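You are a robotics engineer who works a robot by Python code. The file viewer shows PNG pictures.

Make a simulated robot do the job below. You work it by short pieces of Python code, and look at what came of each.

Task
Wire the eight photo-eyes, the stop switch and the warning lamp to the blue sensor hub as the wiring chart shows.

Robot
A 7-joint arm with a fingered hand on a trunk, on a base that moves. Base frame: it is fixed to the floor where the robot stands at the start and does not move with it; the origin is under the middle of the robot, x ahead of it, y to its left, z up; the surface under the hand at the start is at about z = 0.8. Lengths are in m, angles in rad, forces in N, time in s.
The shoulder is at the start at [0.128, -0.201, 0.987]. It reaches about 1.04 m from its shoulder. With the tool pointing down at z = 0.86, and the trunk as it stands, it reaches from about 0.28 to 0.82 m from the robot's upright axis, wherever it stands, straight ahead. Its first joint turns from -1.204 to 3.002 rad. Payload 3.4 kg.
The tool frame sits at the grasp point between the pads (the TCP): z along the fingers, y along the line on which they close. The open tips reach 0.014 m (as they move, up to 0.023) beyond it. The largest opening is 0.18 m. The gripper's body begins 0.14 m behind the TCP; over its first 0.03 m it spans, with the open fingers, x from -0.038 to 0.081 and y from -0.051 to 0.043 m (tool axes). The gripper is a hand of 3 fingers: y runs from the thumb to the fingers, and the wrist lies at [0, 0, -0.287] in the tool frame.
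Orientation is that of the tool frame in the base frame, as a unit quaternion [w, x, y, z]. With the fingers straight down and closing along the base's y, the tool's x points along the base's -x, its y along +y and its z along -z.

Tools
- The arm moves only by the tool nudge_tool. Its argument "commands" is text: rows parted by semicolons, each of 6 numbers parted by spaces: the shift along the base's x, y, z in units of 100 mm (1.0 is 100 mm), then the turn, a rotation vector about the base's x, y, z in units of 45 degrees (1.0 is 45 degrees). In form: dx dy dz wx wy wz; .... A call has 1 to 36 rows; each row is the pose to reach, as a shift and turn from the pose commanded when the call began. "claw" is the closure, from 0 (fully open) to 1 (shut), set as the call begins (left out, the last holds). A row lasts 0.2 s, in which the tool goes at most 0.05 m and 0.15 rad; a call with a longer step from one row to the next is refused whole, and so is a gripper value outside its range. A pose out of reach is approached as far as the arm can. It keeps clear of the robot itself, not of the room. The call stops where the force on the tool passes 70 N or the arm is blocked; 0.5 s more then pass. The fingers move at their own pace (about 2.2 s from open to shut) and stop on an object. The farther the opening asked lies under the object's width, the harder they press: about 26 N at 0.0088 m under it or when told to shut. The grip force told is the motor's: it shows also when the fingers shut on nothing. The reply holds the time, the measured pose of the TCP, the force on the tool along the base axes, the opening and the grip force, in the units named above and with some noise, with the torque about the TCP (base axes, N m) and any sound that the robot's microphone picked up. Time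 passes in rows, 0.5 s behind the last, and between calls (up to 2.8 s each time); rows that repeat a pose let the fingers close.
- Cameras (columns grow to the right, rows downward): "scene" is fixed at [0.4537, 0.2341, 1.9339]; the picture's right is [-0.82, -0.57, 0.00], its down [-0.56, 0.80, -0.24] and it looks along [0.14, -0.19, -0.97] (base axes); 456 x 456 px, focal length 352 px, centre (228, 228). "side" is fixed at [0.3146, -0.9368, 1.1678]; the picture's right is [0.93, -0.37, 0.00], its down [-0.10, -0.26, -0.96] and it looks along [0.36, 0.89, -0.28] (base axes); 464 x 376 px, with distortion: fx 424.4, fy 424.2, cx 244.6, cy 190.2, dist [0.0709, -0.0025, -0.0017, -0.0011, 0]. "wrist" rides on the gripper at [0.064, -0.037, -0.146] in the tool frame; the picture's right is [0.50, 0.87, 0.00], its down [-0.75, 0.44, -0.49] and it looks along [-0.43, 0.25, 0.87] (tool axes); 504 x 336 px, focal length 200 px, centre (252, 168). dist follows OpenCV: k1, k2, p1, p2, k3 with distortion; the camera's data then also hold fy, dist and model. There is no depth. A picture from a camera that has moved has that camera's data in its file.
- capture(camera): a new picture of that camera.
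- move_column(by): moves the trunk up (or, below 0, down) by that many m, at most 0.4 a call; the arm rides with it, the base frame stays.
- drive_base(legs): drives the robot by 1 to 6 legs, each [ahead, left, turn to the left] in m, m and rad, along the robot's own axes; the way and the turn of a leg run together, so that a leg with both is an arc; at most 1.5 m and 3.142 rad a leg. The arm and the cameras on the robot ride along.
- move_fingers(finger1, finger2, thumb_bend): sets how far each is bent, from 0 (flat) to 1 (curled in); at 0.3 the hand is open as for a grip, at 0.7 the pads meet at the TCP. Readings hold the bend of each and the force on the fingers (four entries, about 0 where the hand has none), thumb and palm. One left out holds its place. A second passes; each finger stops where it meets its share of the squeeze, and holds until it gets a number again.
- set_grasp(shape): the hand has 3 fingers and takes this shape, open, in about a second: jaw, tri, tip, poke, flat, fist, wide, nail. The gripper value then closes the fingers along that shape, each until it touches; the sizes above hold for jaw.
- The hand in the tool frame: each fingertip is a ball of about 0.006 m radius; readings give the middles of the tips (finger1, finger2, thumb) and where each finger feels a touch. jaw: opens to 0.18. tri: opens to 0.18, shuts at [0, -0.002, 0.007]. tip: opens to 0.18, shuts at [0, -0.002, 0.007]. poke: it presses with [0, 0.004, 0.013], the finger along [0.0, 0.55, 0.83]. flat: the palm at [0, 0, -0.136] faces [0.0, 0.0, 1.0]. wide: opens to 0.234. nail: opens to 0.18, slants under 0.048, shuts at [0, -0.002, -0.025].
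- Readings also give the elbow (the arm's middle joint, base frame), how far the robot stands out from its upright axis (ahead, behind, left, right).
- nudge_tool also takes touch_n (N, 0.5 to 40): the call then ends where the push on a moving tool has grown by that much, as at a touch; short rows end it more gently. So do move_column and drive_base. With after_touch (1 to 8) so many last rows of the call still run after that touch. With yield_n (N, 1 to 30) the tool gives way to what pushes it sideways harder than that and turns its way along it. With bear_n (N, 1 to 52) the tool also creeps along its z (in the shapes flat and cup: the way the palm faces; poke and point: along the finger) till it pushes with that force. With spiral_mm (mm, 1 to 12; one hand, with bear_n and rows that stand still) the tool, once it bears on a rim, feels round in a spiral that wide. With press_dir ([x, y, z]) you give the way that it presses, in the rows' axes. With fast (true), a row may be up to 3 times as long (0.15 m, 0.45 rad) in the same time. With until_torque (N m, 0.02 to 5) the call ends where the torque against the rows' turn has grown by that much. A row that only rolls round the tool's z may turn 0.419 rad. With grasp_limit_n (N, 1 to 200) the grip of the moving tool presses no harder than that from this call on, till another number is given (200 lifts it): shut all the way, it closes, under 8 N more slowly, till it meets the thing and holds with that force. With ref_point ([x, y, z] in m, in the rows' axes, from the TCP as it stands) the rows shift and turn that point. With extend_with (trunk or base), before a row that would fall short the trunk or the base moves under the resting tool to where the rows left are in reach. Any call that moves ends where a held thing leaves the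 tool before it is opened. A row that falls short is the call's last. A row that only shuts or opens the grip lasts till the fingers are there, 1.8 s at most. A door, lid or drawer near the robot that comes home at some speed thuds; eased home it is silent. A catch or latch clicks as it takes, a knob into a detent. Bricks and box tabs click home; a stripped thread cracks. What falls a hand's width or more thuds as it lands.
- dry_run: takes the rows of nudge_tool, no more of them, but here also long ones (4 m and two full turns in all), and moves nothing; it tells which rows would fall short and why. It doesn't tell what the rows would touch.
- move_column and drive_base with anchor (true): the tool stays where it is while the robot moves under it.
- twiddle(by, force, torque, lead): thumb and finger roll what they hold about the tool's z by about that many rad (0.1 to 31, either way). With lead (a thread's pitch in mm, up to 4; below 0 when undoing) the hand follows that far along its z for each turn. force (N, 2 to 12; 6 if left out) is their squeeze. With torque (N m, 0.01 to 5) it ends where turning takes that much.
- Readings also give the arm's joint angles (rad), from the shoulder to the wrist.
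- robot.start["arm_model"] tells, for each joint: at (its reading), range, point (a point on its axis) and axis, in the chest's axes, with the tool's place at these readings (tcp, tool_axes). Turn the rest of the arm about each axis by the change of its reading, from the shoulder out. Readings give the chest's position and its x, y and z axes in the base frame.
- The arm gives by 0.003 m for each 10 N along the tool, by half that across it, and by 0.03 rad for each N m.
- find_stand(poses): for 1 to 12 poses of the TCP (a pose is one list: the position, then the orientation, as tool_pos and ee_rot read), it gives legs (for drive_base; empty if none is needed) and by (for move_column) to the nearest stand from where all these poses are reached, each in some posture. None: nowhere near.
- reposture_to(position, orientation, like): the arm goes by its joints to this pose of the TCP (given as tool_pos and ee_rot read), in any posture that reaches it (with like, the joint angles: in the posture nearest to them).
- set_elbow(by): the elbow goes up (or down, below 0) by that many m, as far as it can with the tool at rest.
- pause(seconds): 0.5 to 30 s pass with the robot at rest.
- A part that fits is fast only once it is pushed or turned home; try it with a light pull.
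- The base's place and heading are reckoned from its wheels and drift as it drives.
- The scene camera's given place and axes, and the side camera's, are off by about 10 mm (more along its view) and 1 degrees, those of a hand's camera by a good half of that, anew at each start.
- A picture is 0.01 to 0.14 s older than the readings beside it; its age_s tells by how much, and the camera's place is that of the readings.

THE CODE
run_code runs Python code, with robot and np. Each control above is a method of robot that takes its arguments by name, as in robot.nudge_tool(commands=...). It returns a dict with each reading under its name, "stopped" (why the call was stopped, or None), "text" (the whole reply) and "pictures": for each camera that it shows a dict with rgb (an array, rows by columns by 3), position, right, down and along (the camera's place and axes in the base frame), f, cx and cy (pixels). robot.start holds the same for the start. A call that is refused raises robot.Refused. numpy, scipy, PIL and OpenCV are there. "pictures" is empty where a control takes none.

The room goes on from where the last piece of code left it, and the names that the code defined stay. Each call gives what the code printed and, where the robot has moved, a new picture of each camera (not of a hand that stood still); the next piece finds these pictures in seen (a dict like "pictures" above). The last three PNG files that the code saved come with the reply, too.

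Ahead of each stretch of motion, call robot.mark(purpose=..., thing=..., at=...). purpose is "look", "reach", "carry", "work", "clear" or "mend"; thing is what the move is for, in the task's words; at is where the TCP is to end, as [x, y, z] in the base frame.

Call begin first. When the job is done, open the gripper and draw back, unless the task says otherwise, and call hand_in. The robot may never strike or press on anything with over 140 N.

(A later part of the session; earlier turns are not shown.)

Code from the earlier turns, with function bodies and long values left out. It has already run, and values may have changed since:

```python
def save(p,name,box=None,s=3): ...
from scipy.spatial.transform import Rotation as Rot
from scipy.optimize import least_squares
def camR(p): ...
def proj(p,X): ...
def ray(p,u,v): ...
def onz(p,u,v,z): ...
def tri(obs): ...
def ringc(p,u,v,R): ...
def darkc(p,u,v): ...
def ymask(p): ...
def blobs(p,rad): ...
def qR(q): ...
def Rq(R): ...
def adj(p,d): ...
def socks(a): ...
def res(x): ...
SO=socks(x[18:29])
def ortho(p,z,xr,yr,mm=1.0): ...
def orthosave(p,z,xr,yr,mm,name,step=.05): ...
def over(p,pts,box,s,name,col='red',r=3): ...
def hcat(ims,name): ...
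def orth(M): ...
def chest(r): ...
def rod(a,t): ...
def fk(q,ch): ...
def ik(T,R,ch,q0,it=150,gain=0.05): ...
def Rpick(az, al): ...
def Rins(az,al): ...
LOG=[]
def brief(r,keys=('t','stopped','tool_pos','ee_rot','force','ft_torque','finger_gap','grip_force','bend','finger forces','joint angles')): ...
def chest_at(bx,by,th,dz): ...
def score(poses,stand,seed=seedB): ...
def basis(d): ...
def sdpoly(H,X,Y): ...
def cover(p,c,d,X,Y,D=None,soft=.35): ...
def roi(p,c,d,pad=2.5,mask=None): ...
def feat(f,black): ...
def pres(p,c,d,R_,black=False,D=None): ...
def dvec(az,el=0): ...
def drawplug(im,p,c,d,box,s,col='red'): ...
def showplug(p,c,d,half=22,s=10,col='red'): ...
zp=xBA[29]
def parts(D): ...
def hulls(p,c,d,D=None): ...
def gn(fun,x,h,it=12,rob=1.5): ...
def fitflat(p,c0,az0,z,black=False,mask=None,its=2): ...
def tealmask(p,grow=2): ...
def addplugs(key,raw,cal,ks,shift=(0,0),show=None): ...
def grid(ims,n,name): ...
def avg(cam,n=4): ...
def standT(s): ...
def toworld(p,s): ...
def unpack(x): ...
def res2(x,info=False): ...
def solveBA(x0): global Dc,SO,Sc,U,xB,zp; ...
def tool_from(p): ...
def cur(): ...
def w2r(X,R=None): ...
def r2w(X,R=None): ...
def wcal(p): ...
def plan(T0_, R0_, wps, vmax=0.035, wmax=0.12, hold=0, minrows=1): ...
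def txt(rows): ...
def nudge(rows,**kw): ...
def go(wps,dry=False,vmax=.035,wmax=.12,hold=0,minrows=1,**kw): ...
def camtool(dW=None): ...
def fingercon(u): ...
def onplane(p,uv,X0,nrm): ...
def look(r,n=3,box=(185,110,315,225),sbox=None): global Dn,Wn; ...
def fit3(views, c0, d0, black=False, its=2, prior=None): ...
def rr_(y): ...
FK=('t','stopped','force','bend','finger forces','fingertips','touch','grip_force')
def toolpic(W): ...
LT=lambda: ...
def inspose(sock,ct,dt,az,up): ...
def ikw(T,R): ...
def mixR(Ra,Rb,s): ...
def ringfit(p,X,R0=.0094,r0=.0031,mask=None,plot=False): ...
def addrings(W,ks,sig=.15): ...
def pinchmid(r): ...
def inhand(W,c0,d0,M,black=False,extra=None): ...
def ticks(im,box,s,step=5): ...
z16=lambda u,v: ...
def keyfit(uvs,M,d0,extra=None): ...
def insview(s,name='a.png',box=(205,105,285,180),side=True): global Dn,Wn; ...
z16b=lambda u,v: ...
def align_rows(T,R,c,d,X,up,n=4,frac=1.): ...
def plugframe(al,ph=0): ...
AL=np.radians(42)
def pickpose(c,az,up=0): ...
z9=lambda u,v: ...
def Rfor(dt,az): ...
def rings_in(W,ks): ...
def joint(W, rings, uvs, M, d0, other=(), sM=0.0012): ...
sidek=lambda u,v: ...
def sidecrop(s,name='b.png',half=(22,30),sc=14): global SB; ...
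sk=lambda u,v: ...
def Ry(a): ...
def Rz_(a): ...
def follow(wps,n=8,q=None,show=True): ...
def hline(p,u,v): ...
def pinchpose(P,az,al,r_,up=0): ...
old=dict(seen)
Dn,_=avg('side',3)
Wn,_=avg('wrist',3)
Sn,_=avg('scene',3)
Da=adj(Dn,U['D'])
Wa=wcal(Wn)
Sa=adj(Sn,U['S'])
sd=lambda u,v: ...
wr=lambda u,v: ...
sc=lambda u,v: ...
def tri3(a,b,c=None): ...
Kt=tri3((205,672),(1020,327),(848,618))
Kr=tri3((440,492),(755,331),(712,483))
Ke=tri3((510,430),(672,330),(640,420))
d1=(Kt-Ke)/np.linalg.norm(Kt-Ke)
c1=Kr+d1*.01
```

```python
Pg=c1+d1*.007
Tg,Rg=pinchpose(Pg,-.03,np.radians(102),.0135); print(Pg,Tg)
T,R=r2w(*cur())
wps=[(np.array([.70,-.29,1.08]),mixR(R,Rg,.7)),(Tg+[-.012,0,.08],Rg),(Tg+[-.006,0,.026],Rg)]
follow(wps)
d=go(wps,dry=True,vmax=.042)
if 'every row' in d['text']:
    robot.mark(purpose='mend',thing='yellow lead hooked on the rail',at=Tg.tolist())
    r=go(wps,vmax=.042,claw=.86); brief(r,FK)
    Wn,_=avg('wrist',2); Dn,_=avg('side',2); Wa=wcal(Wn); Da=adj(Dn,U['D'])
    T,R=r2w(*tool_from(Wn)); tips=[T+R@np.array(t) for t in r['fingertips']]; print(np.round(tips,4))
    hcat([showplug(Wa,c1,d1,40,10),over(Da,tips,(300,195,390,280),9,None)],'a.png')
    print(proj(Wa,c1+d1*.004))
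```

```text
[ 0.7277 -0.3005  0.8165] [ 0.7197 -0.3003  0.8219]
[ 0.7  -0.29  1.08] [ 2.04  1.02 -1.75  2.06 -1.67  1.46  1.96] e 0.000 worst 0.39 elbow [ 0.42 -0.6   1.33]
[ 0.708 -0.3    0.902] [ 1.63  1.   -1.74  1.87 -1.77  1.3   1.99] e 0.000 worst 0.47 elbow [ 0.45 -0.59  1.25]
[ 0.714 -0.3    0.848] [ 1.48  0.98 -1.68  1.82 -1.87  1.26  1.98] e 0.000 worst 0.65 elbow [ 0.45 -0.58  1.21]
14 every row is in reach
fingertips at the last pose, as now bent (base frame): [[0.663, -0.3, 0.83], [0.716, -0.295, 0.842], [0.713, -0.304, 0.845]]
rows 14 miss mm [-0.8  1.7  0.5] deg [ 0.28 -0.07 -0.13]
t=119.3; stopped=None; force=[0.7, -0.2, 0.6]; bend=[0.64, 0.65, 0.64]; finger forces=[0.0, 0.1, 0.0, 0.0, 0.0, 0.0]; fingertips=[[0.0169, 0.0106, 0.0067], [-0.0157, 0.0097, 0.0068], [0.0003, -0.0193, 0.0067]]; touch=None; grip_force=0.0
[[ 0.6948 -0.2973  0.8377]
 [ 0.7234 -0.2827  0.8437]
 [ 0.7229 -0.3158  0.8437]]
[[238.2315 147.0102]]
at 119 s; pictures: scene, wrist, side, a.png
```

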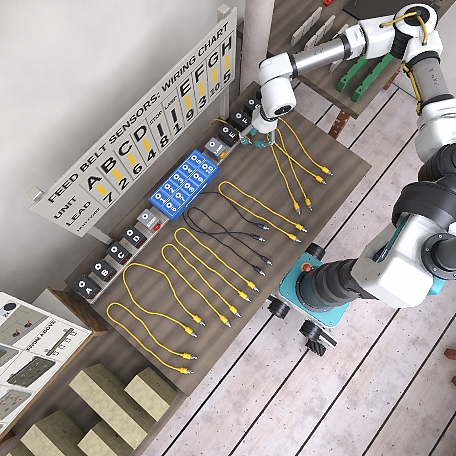

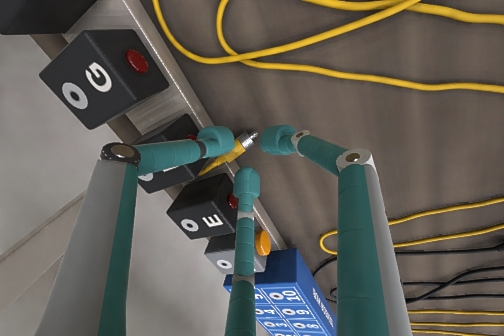

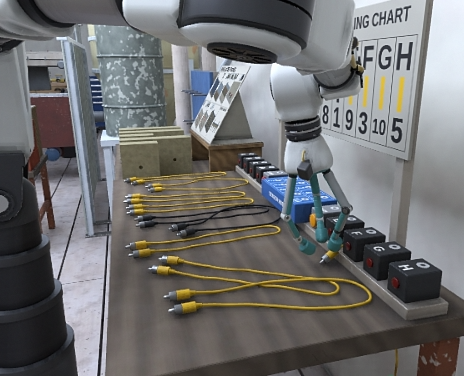

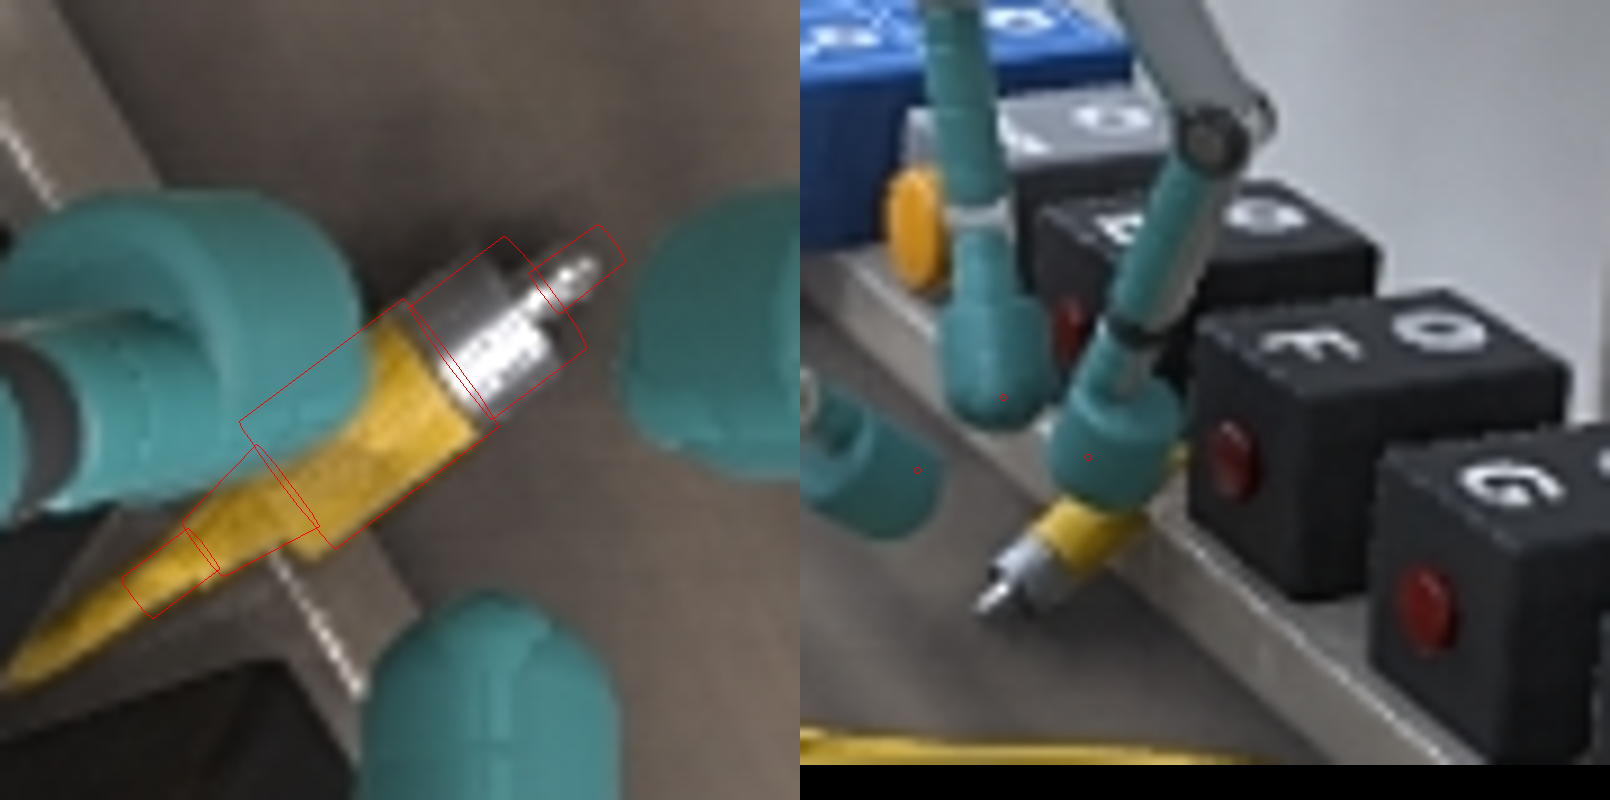

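```python
rg=rings_in(Wn,['G','E']); print(rg)
def poseerr(W,rg,extra=()):
    Wa=wcal(W)
    def fun(dl): return np.concatenate([(proj(Wa,SO[s]-dl)[0]-uv)/.25 for s,uv in rg.items()]+[(proj(Wa,X-dl)[0]-uv)/sg for X,uv,sg in extra]+[dl/[.0025,.0025,.002]])
    f=least_squares(fun,np.zeros(3),x_scale=[.001]*3); print('pose err mm',np.round(f.x*1000,1),'res',np.round(f.fun,1)); return f.x
```

```text
ring G [2.  0.1 0. ] 1.12
ring E [ 1.7 -0.7  0. ] 1.01
{'G': array([75.061 , 96.2581]), 'E': array([189.7993, 225.4869])}
at 119 s; pictures: none, as the robot has not moved
```

```python
dl=poseerr(Wn,rg)
T,R=r2w(*tool_from(Wn))
Tt=Tg-dl+[0.0005,0,-.001]
r=go([(Tt+[-.0015,0,.010],Rg),(Tt,Rg)],vmax=.012,hold=1); brief(r,FK)
Wn,_=avg('wrist',2); Dn,_=avg('side',2); Wa=wcal(Wn); Da=adj(Dn,U['D'])
rg=rings_in(Wn,['G','E']); dl=poseerr(Wn,rg) if rg else dl
T,R=r2w(*tool_from(Wn)); tips=[T+dl+R@np.array(t) for t in r['fingertips']]; print(np.round(tips,4))
m=(tips[1]+tips[2])/2; print('mid rel plug: s',(m-c1)@d1,'perp',(m-c1)-d1*((m-c1)@d1))
hcat([showplug(Wa,c1-dl,d1,40,10),over(Da,tips,(300,215,380,290),10,None)],'a.png')
```

```text
pose err mm [-2.7  0.1  0.6] res [ 0.2 -0.3 -0.2  0.4 -1.1  0.   0.3]
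rows 6 miss mm [ 0.6 -1.7  0.3] deg [-0.04 -0.2   0.01]
t=120.7; stopped=None; force=[-0.8, -0.5, 0.0]; bend=[0.64, 0.65, 0.64]; finger forces=[0.0, 0.1, 0.0, 0.0, 0.1, 0.1]; fingertips=[[0.0169, 0.0106, 0.0067], [-0.0157, 0.0097, 0.0068], [0.0003, -0.0193, 0.0067]]; touch=None; grip_force=0.1
ring G [ 3.  -0.8  0. ] 1.12
ring E [ 2.6 -1.3  0. ] 1.07
pose err mm [-3.3  0.9  0.2] res [ 0.4 -0.4 -0.5  0.7 -1.3  0.4  0.1]
[[ 0.7022 -0.2999  0.81  ]
 [ 0.7307 -0.2853  0.816 ]
 [ 0.7303 -0.3184  0.8162]]
mid rel plug: s 0.004840110893414138 perp [ 0.0009 -0.0013 -0.0014]
at 121 s; pictures: scene, wrist, side, a.png
```

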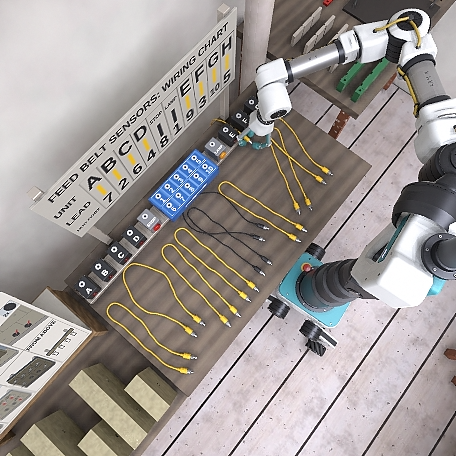

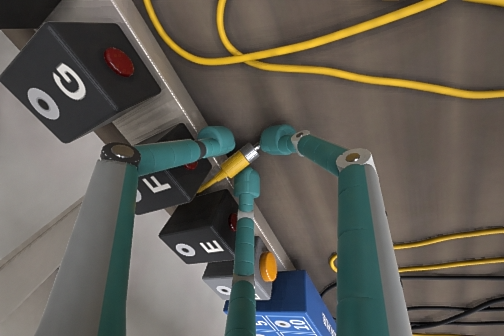

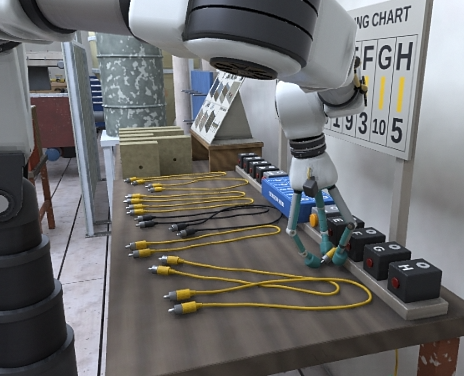

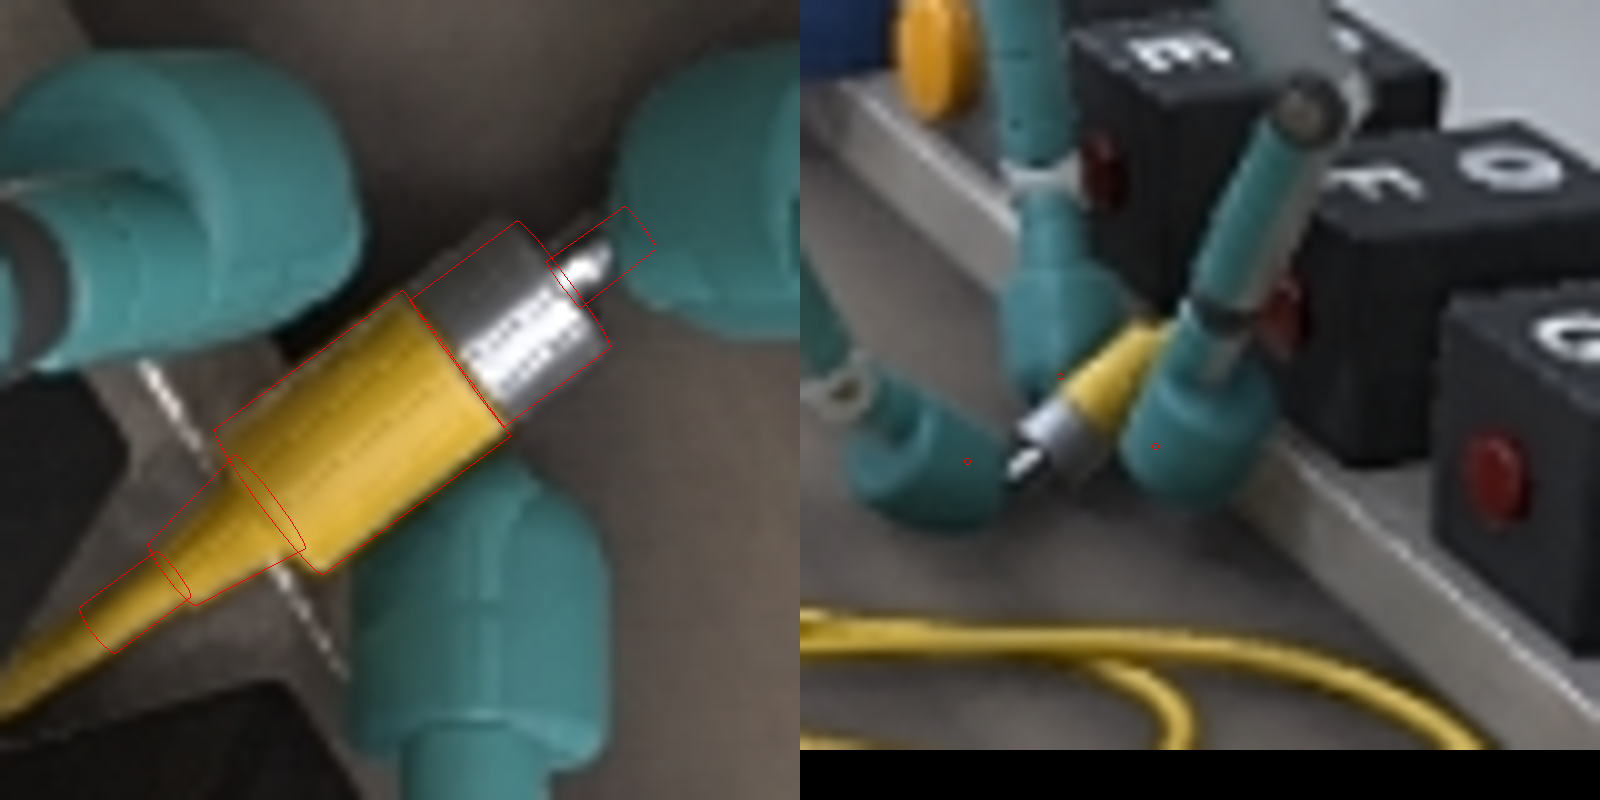

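```python
r=robot.move_fingers(finger2=.77,thumb_bend=.77); LOG.append(r); brief(r,FK)
t=np.array(r['fingertips']); print('tips apart',np.linalg.norm(t[1]-t[2]))
Wn,_=avg('wrist',1); Wa=wcal(Wn); Wp0=Wn
showplug(Wa,c1-dl,d1,40,10).save('a.png')
```

```text
t=121.7; stopped=None; force=[0.4, 0.3, 0.4]; bend=[0.64, 0.67, 0.66]; finger forces=[0.8, 4.9, 0.1, 0.1, 5.5, 0.1]; fingertips=[[0.0172, 0.0094, 0.0074], [-0.011, 0.0086, 0.0058], [-0.0003, -0.0109, 0.0052]]; touch=[[0.0139, 0.0083, 0.0118], [-0.0102, 0.0045, 0.0058], [-0.0018, -0.007, 0.0051]]; grip_force=5.1
tips apart 0.02225084268067167
at 122 s; pictures: scene, wrist, side, a.png
```

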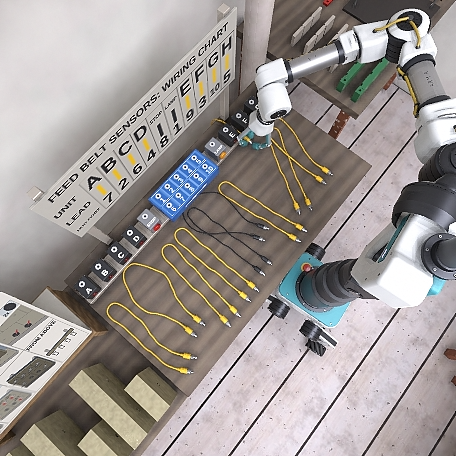

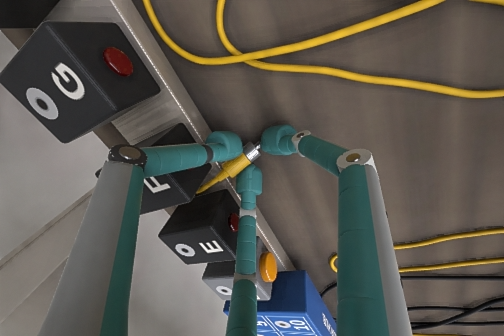

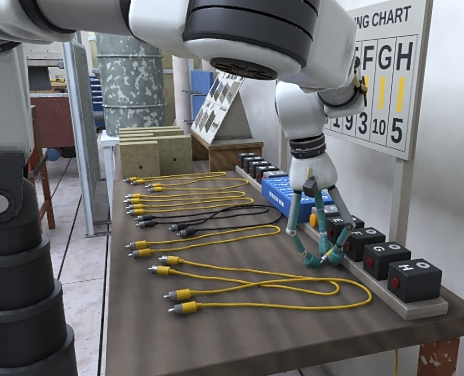

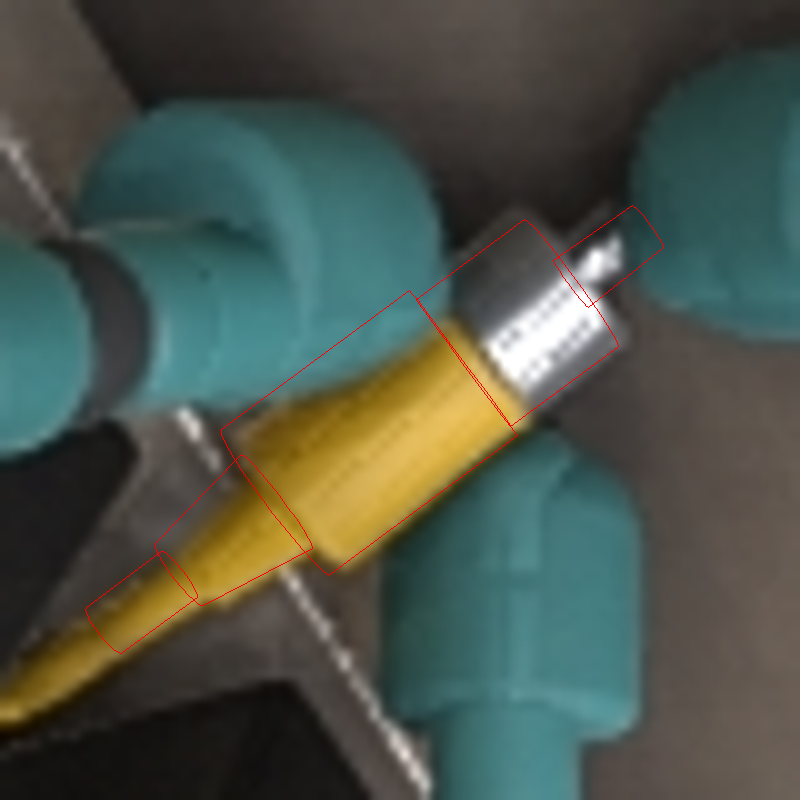

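```python
T,R=r2w(*cur())
cb=R.T@(c1+d1*.0015-T-dl); db=R.T@d1; print(cb,db)
Rf=Rpick(-.08,np.radians(102-29.6)); print(Rf@db)
def at(Rx,c): return (np.array(c)-Rx@cb-dl*.5,Rx)
wps=[at(R,c1+[-.012,0,.006]),at(mixR(R,Rf,.4),[.66,-.295,.832]),at(Rf,[.52,-.283,.828]),at(Rf,[.45,-.277,.820]),at(Rf,[.432,-.275,.8105])]
follow(wps)
robot.mark(purpose='mend',thing='yellow lead, drawn back onto the bench',at=wps[-1][0].tolist())
r=go(wps,vmax=.025); brief(r,FK)
t=np.array(r['fingertips']); print('tips apart',np.linalg.norm(t[1]-t[2]))
Wn,_=avg('wrist',1); T,R=r2w(*tool_from(Wn)); showplug(toolpic(Wn),cb,db,40,10).save('a.png'); print([np.round(T+R@t_,4) for t_ in t])
```

```text
[-0.0106 -0.0052  0.0037] [0.8554 0.4226 0.2995]
[-0.9998  0.0183  0.0024]
[ 0.711 -0.301  0.827] [ 1.41  0.98 -1.64  1.82 -1.91  1.24  1.98] e 0.000 worst 0.70 elbow [ 0.45 -0.58  1.19]
[ 0.65  -0.296  0.836] [ 1.45  0.98 -1.68  1.83 -1.72  1.36  1.97] e 0.000 worst 0.65 elbow [ 0.45 -0.58  1.2 ]
[ 0.512 -0.283  0.835] [ 1.44  1.03 -1.78  1.97 -1.52  1.44  2.06] e 0.000 worst 0.54 elbow [ 0.43 -0.6   1.2 ]
[ 0.442 -0.277  0.827] [ 1.38  1.1  -1.78  2.17 -1.61  1.41  2.19] e 0.000 worst 0.35 elbow [ 0.41 -0.61  1.19]
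[ 0.424 -0.275  0.818] [ 1.32  1.11 -1.76  2.2  -1.66  1.41  2.23] e 0.000 worst 0.31 elbow [ 0.4  -0.61  1.18]
rows 14 miss mm [ 0.5 -0.3 -0.1] deg [0.08 0.36 0.19]
t=125.3; stopped=None; force=[1.4, 0.7, 1.3]; bend=[0.64, 0.67, 0.66]; finger forces=[0.0, 5.3, 0.1, 0.1, 5.4, 0.0]; fingertips=[[0.0159, 0.0111, 0.0067], [-0.0119, 0.0089, 0.0067], [-0.0003, -0.0109, 0.0052]]; touch=[None, [-0.0101, 0.0041, 0.0065], [-0.0017, -0.0067, 0.0046]]; grip_force=5.5
tips apart 0.02299673889924395
Traceback (most recent call last):
  File "code82", line 10, in <module>
    Wn,_=avg('wrist',1); T,R=r2w(*tool_from(Wn)); showplug(toolpic(Wn),cb,db,40,10).save('a.png'); print([np.round(T+R@t_,4) for t_ in t])
                                                           ~~~~~~~^^^^
  File "code36", line 3, in toolpic
    p=camtool(); p['rgb']=W['rgb']; return p
  File "code19", line 3, in camtool
    p=dict(position=PCN.copy(),right=RCN[0],down=RCN[1],along=RCN[2],f=W0['f'],cx=252.,cy=168.); return adj(p,U['W'] if dW is None else dW)
                                                                       ~~^^^^^
TypeError: 'NoneType' object is not subscriptable
at 126 s; pictures: scene, wrist, side
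```

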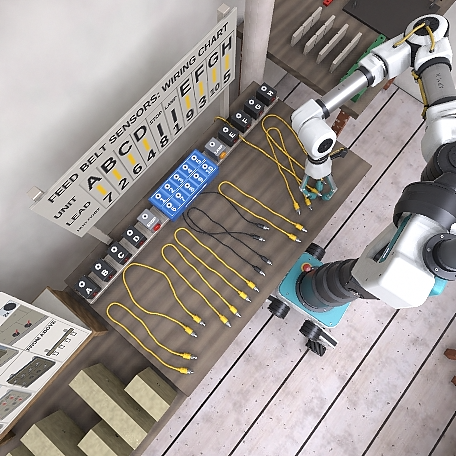

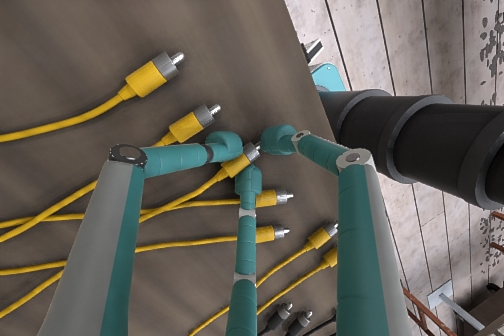

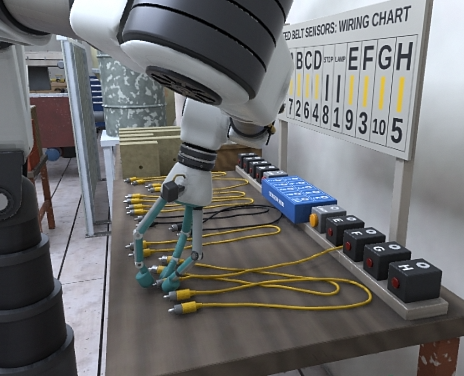

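```python
W0={'f':Wn['f']}
import types
used=set()
for n,f in list(globals().items()):
    if isinstance(f,types.FunctionType):
        def names(co):
            s=set(co.co_names)
            for k in co.co_consts:
                if isinstance(k,types.CodeType): s|=names(k)
            return s
        used|=names(f.__code__)
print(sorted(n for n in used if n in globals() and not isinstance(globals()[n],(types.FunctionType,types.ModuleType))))
T,R=r2w(*tool_from(Wn)); cP=T+R@cb; dP=R@db; print(cP,dP)
showplug(toolpic(Wn),cb,db,40,10).save('a.png')
SR=-.0158; RR=.0092
def relpose(c,az,up=0,al=None):
    return pinchpose(np.r_[c[:2],zp]+dvec(az)*SR,az,AL if al is None else al,RR,up)
az1=np.arctan2(-dP[1],-dP[0])
Th,Rh=relpose(cP,az1,.022)
wps=[(T+[0,0,.001],R),(T+[0.004,0,.016],R),(Th,Rh)]
follow(wps)
```

```text
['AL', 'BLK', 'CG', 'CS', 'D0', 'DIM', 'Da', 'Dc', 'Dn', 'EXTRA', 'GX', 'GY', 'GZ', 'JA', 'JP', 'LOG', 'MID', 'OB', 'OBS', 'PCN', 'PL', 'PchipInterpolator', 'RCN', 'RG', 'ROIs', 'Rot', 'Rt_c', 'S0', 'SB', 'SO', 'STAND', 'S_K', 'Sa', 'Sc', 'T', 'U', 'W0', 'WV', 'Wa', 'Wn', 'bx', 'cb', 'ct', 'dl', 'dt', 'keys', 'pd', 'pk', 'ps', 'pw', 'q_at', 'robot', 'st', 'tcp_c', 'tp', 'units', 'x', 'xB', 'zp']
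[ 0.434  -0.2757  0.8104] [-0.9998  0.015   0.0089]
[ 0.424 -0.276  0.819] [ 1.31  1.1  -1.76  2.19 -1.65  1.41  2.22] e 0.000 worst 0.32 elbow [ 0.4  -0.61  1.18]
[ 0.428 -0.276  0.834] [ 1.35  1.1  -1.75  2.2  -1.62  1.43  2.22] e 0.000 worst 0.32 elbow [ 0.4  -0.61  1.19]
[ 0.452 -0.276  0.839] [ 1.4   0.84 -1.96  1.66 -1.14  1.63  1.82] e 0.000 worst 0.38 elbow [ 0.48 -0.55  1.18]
at 128 s; pictures: a.png
```

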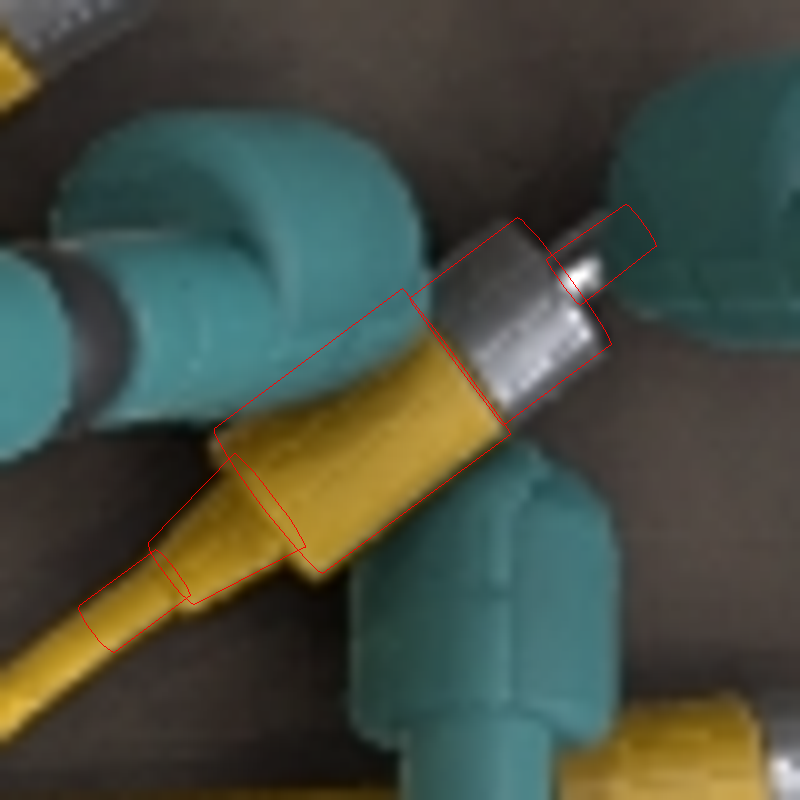

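```python
def go(wps,dry=False,vmax=.035,wmax=.12,hold=0,minrows=1,pre=0,base=None,**kw):
    T,R=cur() if base is None else w2r(*base)
    rows=plan(T,R,[w2r(*w) for w in wps],vmax,wmax,hold,minrows)
    if pre: rows=np.r_[np.zeros((pre,6)),rows]
    if dry: d=robot.dry_run(commands=txt(rows)); print(len(rows),d['text'].split('\n')[0]); return d
    r=nudge(rows,**kw); T,R=r2w(np.array(r['tool_pos']),qR(r['ee_rot']))
    print('rows',len(rows),'miss mm',np.round((T-wps[-1][0])*1000,1),'deg',np.round(np.degrees(Rot.from_matrix(R@wps[-1][1].T).as_rotvec()),1)); return r
print(type(qR([1,0,0,0])))
robot.mark(purpose='reach',thing='plug of the yellow lead for photo-eye H',at=relpose(cP,az1)[0].tolist())
r=go(wps,vmax=.02,pre=2,claw=.86); brief(r,FK)
Wn,_=avg('wrist',2); Wa=wcal(Wn)
xf,e=fitflat(Wa,cP,az1,zp,its=3); print(xf,e)
showplug(Wa,np.r_[xf[:2],zp],dvec(xf[2]),40,10).save('a.png')
```

```text
<class 'numpy.ndarray'>
rows 10 miss mm [-1.5 -0.6  1.3] deg [ 0.1 -0.4  0.2]
t=131.1; stopped=None; force=[0.4, 0.1, -0.6]; bend=[0.64, 0.64, 0.64]; finger forces=[0.1, 0.1, 0.0, 0.0, 0.0, 0.0]; fingertips=[[0.0159, 0.0111, 0.0067], [-0.0161, 0.0101, 0.0076], [0.0, -0.0198, 0.0065]]; touch=None; grip_force=0.1
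[ 0.4226 -0.2731  0.4559] 0.37739751590211057
at 131 s; pictures: scene, wrist, side, a.png
```

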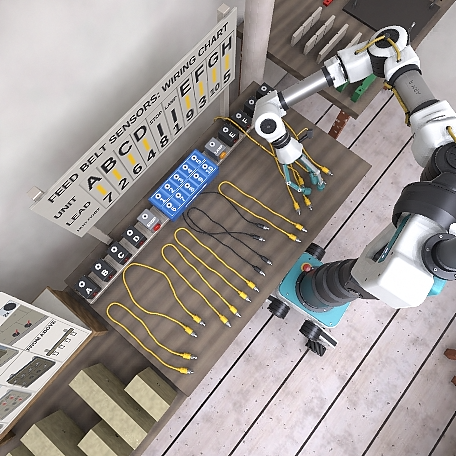

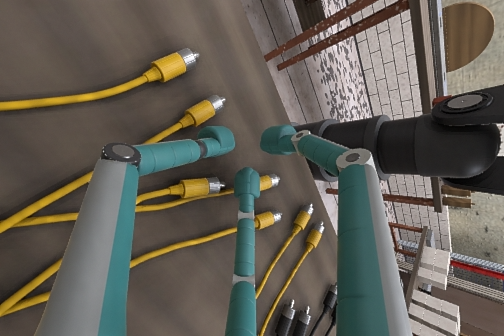

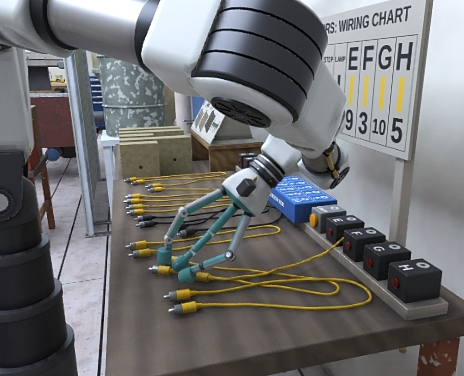

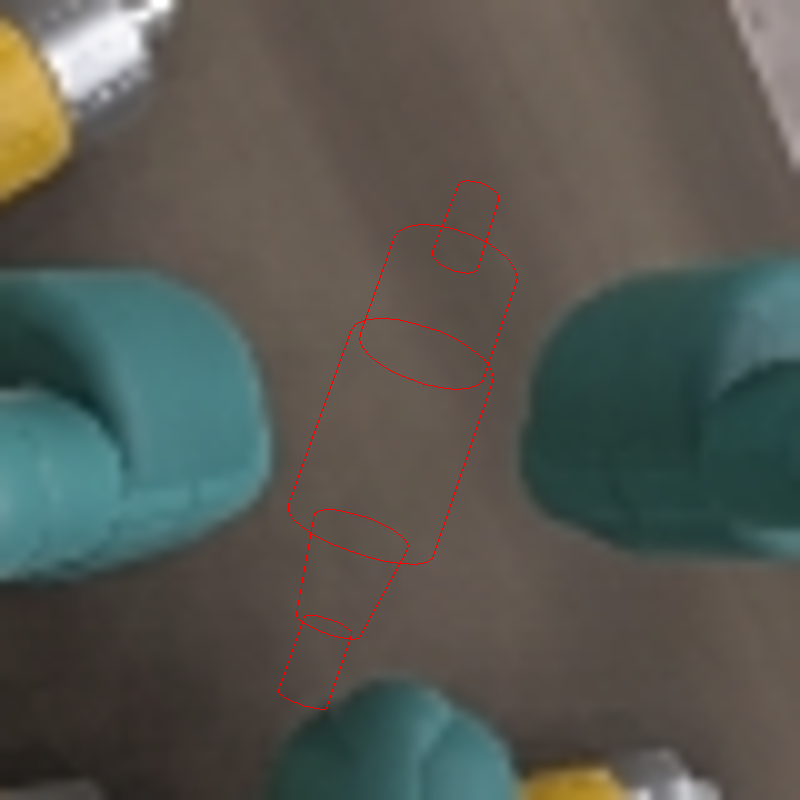

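```python
oldW=seen['wrist']
Wn,_=avg('wrist',2); Wa=wcal(Wn); Sn,_=avg('scene',2); Sa=adj(Sn,U['S'])
hcat([over(oldW,[],(130,140,300,240),4.5,None),over(Wn,[],(130,140,300,240),4.5,None)],'a.png')
c0=onz(Wa,194,187,zp); c9=onz(Wa,222,185,zp); a0=np.arctan2(*(c0-c9)[1::-1]); print(c0,a0)
xf,e=fitflat(Wa,c0,a0,zp,its=3); print(xf,e)
showplug(Wa,np.r_[xf[:2],zp],dvec(xf[2]),40,10).save('b.png')
orthosave(Sa,0.803,(0.33,0.92),(-0.55,-0.05),0.55,'c.png')
```

```text
[ 0.4928 -0.2795  0.8085] -0.710293503859411
[ 0.501  -0.2822 -0.5512] 1.2722313422247198
at 135 s; pictures: a.png, b.png, c.png
```

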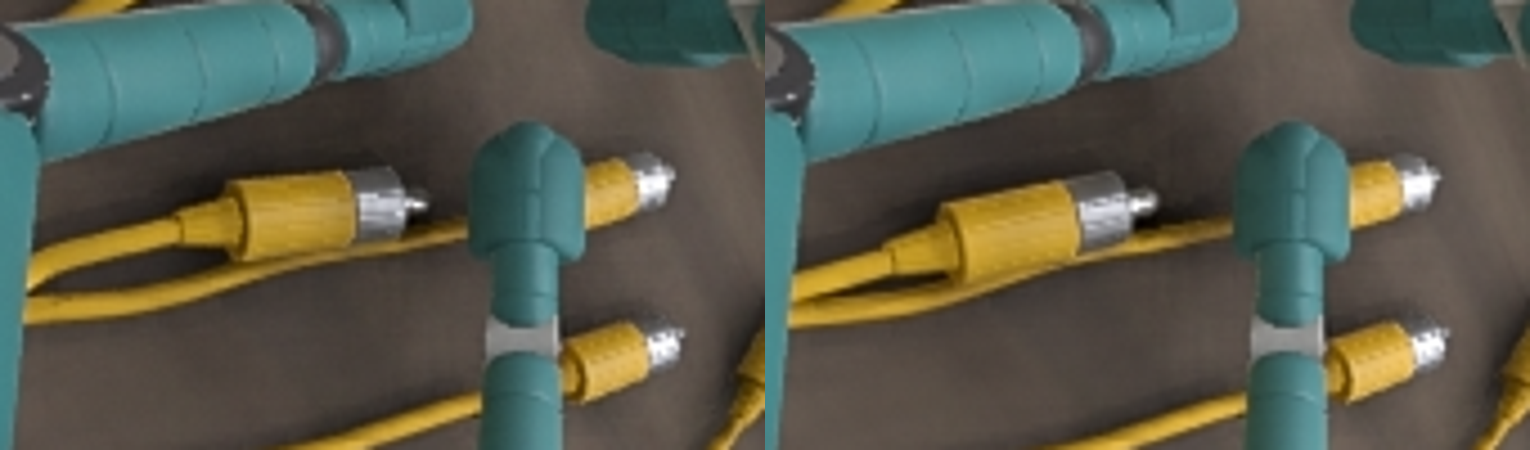

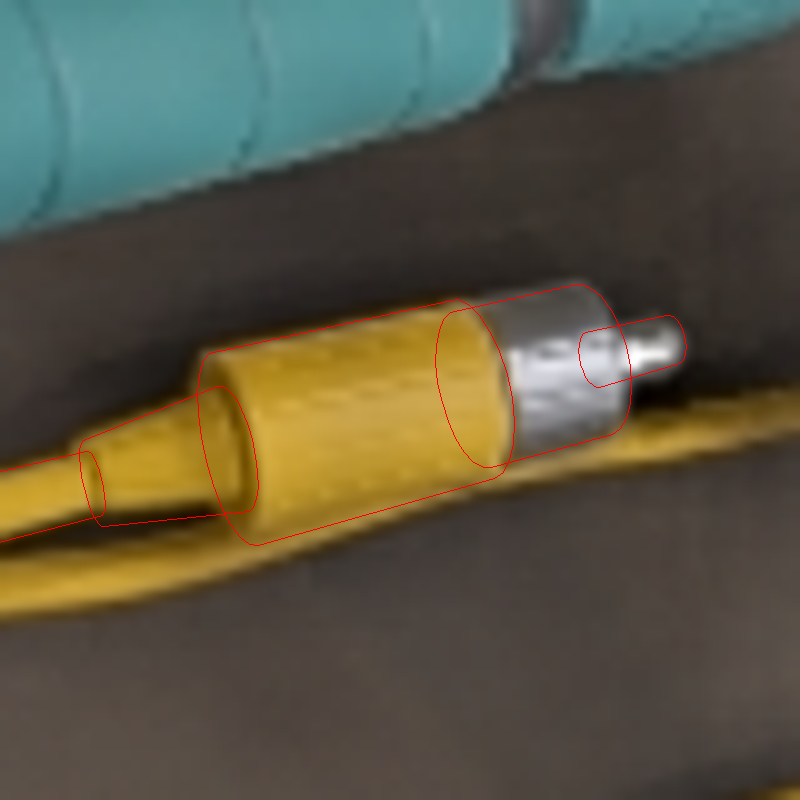

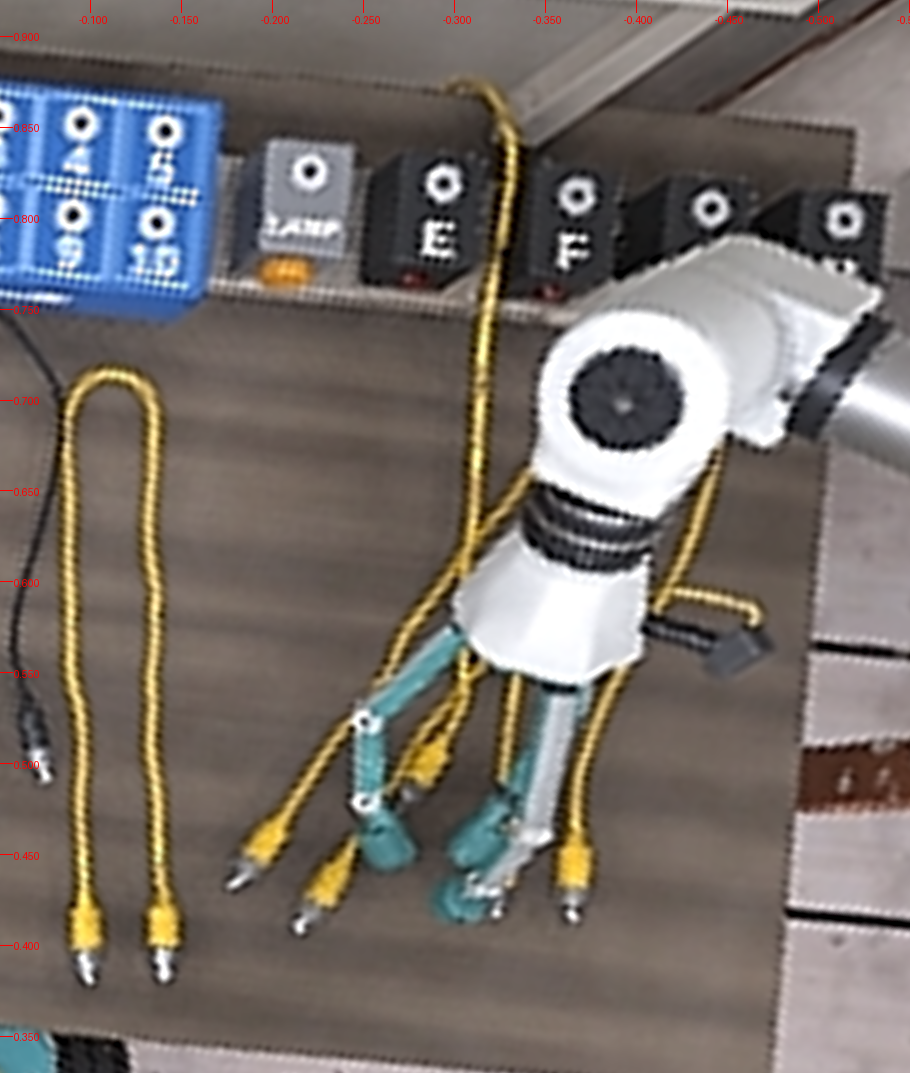

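```python
Wn,_=avg('wrist',2); Wa=wcal(Wn); Dn,_=avg('side',2); Da=adj(Dn,U['D'])
xf2,e=fitflat(Wa,xf,xf[2],zp,its=3); print(xf2,e)
over(Da,[],(160,180,464,376),4,'a.png'); over(Wa,[],(0,100,300,330),4,'b.png')
```

```text
[ 0.5159 -0.2933 -0.5578] 1.2736417505730744
at 138 s; pictures: a.png, b.png
```

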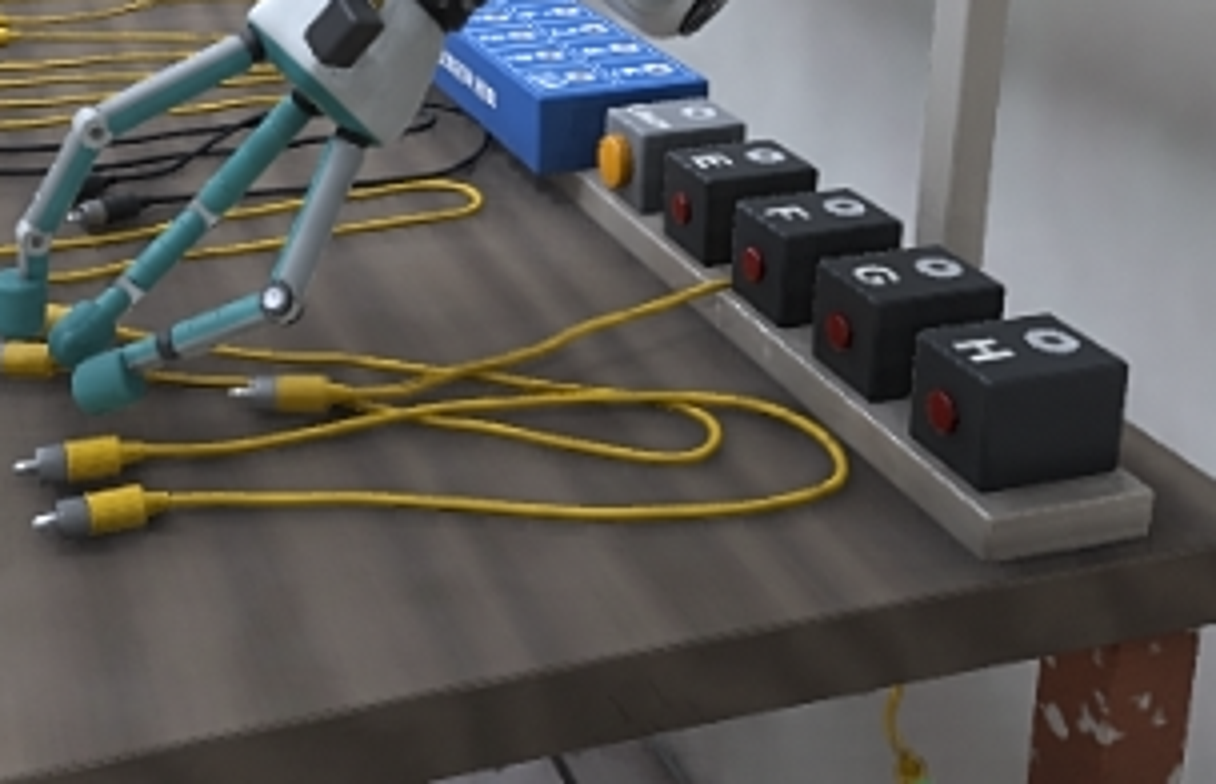

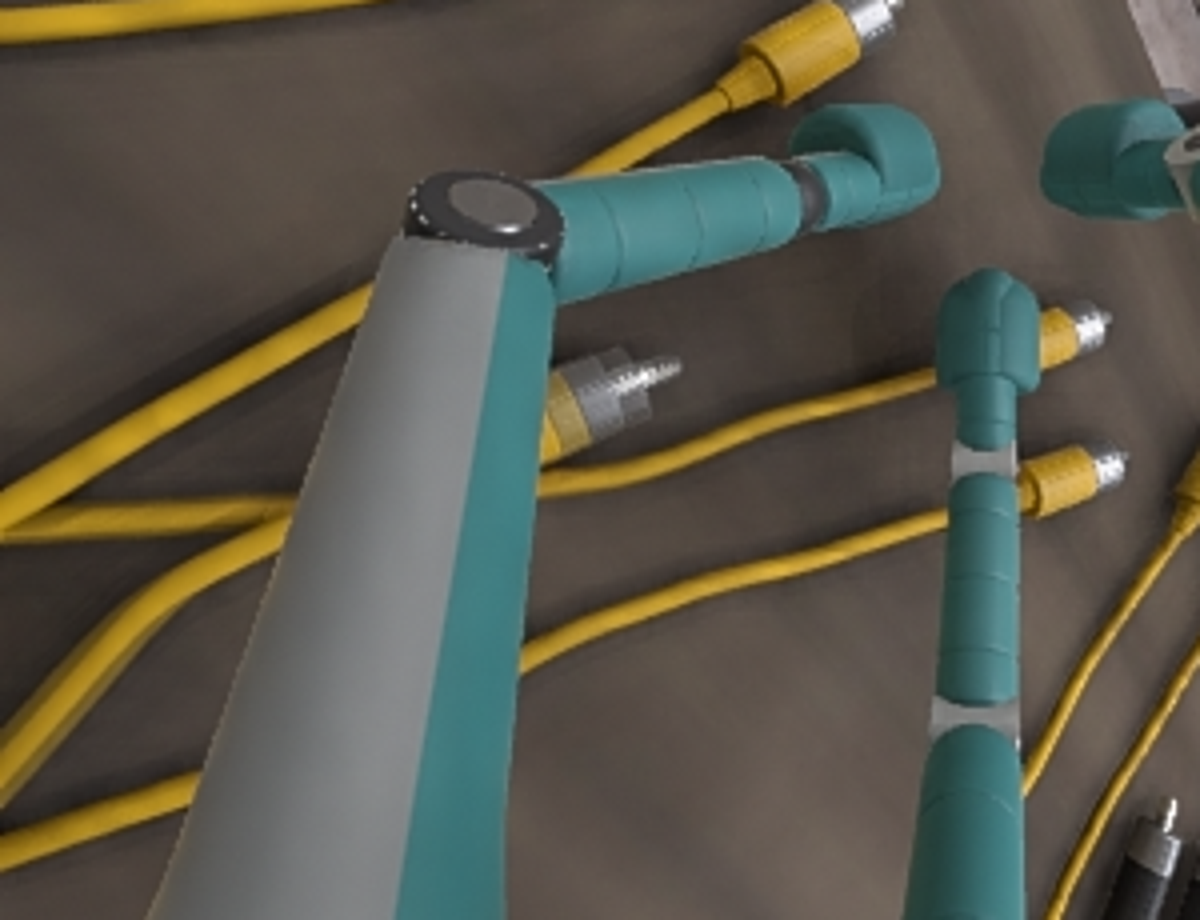

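```python
def Rtop(pitch,az,roll=0):  # pitch: below horizontal; thumb on top
    p_=np.radians(pitch); R=np.c_[[0,-1,0],[-np.sin(p_),0,-np.cos(p_)],[np.cos(p_),0,-np.sin(p_)]]
    return Rot.from_rotvec([0,0,az]).as_matrix()@R@Rz_(roll)
Rc=Rtop(45,-.03)
def cagepose(xy,zlow,r_): # low tips' middle at (xy, zlow)
    return np.r_[xy,zlow]-Rc@np.array([0,.5*r_,.007])
Tc=cagepose([.709,-.302],.8100,.019)+[.002,0,0]
T,R=r2w(*cur())
wps=[(np.array([.58,-.295,.875]),mixR(R,Rc,.5)),(Tc+[-.008,0,.024],Rc)]
q=follow(wps+[(Tc,Rc)],n=4)
d=go(wps,dry=True,vmax=.045,wmax=.14)
if 'every row' in d['text']:
    robot.mark(purpose='mend',thing='yellow lead sliding back toward the rail',at=Tc.tolist())
    r=go(wps,vmax=.045,wmax=.14,claw=.86)
    Wn,_=avg('wrist',1); Wa=wcal(Wn)
    ys=np.linspace(-.33,-.275,111); ym=ymask(Wn); res=[]
    for xx,zz in[(.70,.817),(.712,.819),(.725,.821),(.735,.822)]:
        uv=proj(Wa,np.c_[np.full(111,xx),ys,np.full(111,zz)]).astype(int); v_=ym[uv[:,1].clip(0,335),uv[:,0].clip(0,503)]>.5
        res.append((v_.sum()*.0005,ys[v_].mean() if v_.any() else np.nan))
    print(res); res=np.array(res); over(Wa,[[.712,-.302,.819]],(150,70,350,230),5,'a.png')
    if res[:,0].max()<.011 and np.isfinite(res[:,1]).any():
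        yc=np.nanmedian(res[:,1]); T2=Tc+[0,np.clip(yc+.302,-.01,.01),0]
        r=go([(T2,Rc)],vmax=.015); brief(r,FK)
        r=nudge([[0,0,-.0015,0,0,0]]*3,claw=1.,grasp_limit_n=9); brief(r,FK)
        Wn,_=avg('wrist',1); over(Wn,[],(150,90,350,250),5,'b.png')
```

```text
[ 0.58  -0.295  0.875] [ 1.71  0.87 -1.94  2.03 -1.7   1.51  1.72] e 0.000 worst 0.39 elbow [ 0.48 -0.56  1.26]
[ 0.705 -0.302  0.846] [ 1.43  1.1  -1.85  2.29 -2.75  1.18  1.56] e 0.000 worst 0.11 elbow [ 0.41 -0.61  1.2 ]
[ 0.713 -0.302  0.822] [ 1.2   1.1  -1.64  2.23 -2.8   1.16  1.48] e 0.000 worst 0.07 elbow [ 0.4  -0.61  1.16]
15 every row is in reach
rows 15 miss mm [-1.7  0.4 -0.5] deg [-0.5 -0.1 -0.3]
[(np.float64(0.0035), np.float64(-0.3075)), (np.float64(0.0), nan), (np.float64(0.0055), np.float64(-0.306)), (np.float64(0.005), np.float64(-0.30525))]
rows 4 miss mm [-3.6 -0.3 -0.9] deg [ 0.4 -0.  -0.3]
t=145.1; stopped=None; force=[0.3, 0.0, 0.3]; bend=[0.64, 0.64, 0.64]; finger forces=[0.1, 0.0, 0.0, 0.0, 0.0, 0.1]; fingertips=[[0.0159, 0.0111, 0.0067], [-0.0161, 0.0101, 0.0076], [0.0, -0.0198, 0.0065]]; touch=None; grip_force=0.1
t=146.4; stopped=None; force=[-0.7, 0.2, 1.3]; bend=[0.69, 0.68, 0.7]; finger forces=[0.0, 0.0, 0.1, 0.0, 0.0, 0.0]; fingertips=[[0.005, 0.0039, 0.0082], [-0.0076, 0.0049, 0.0097], [0.0005, -0.0071, 0.0087]]; touch=None; grip_force=0.0
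at 147 s; pictures: scene, wrist, side, a.png, b.png
```

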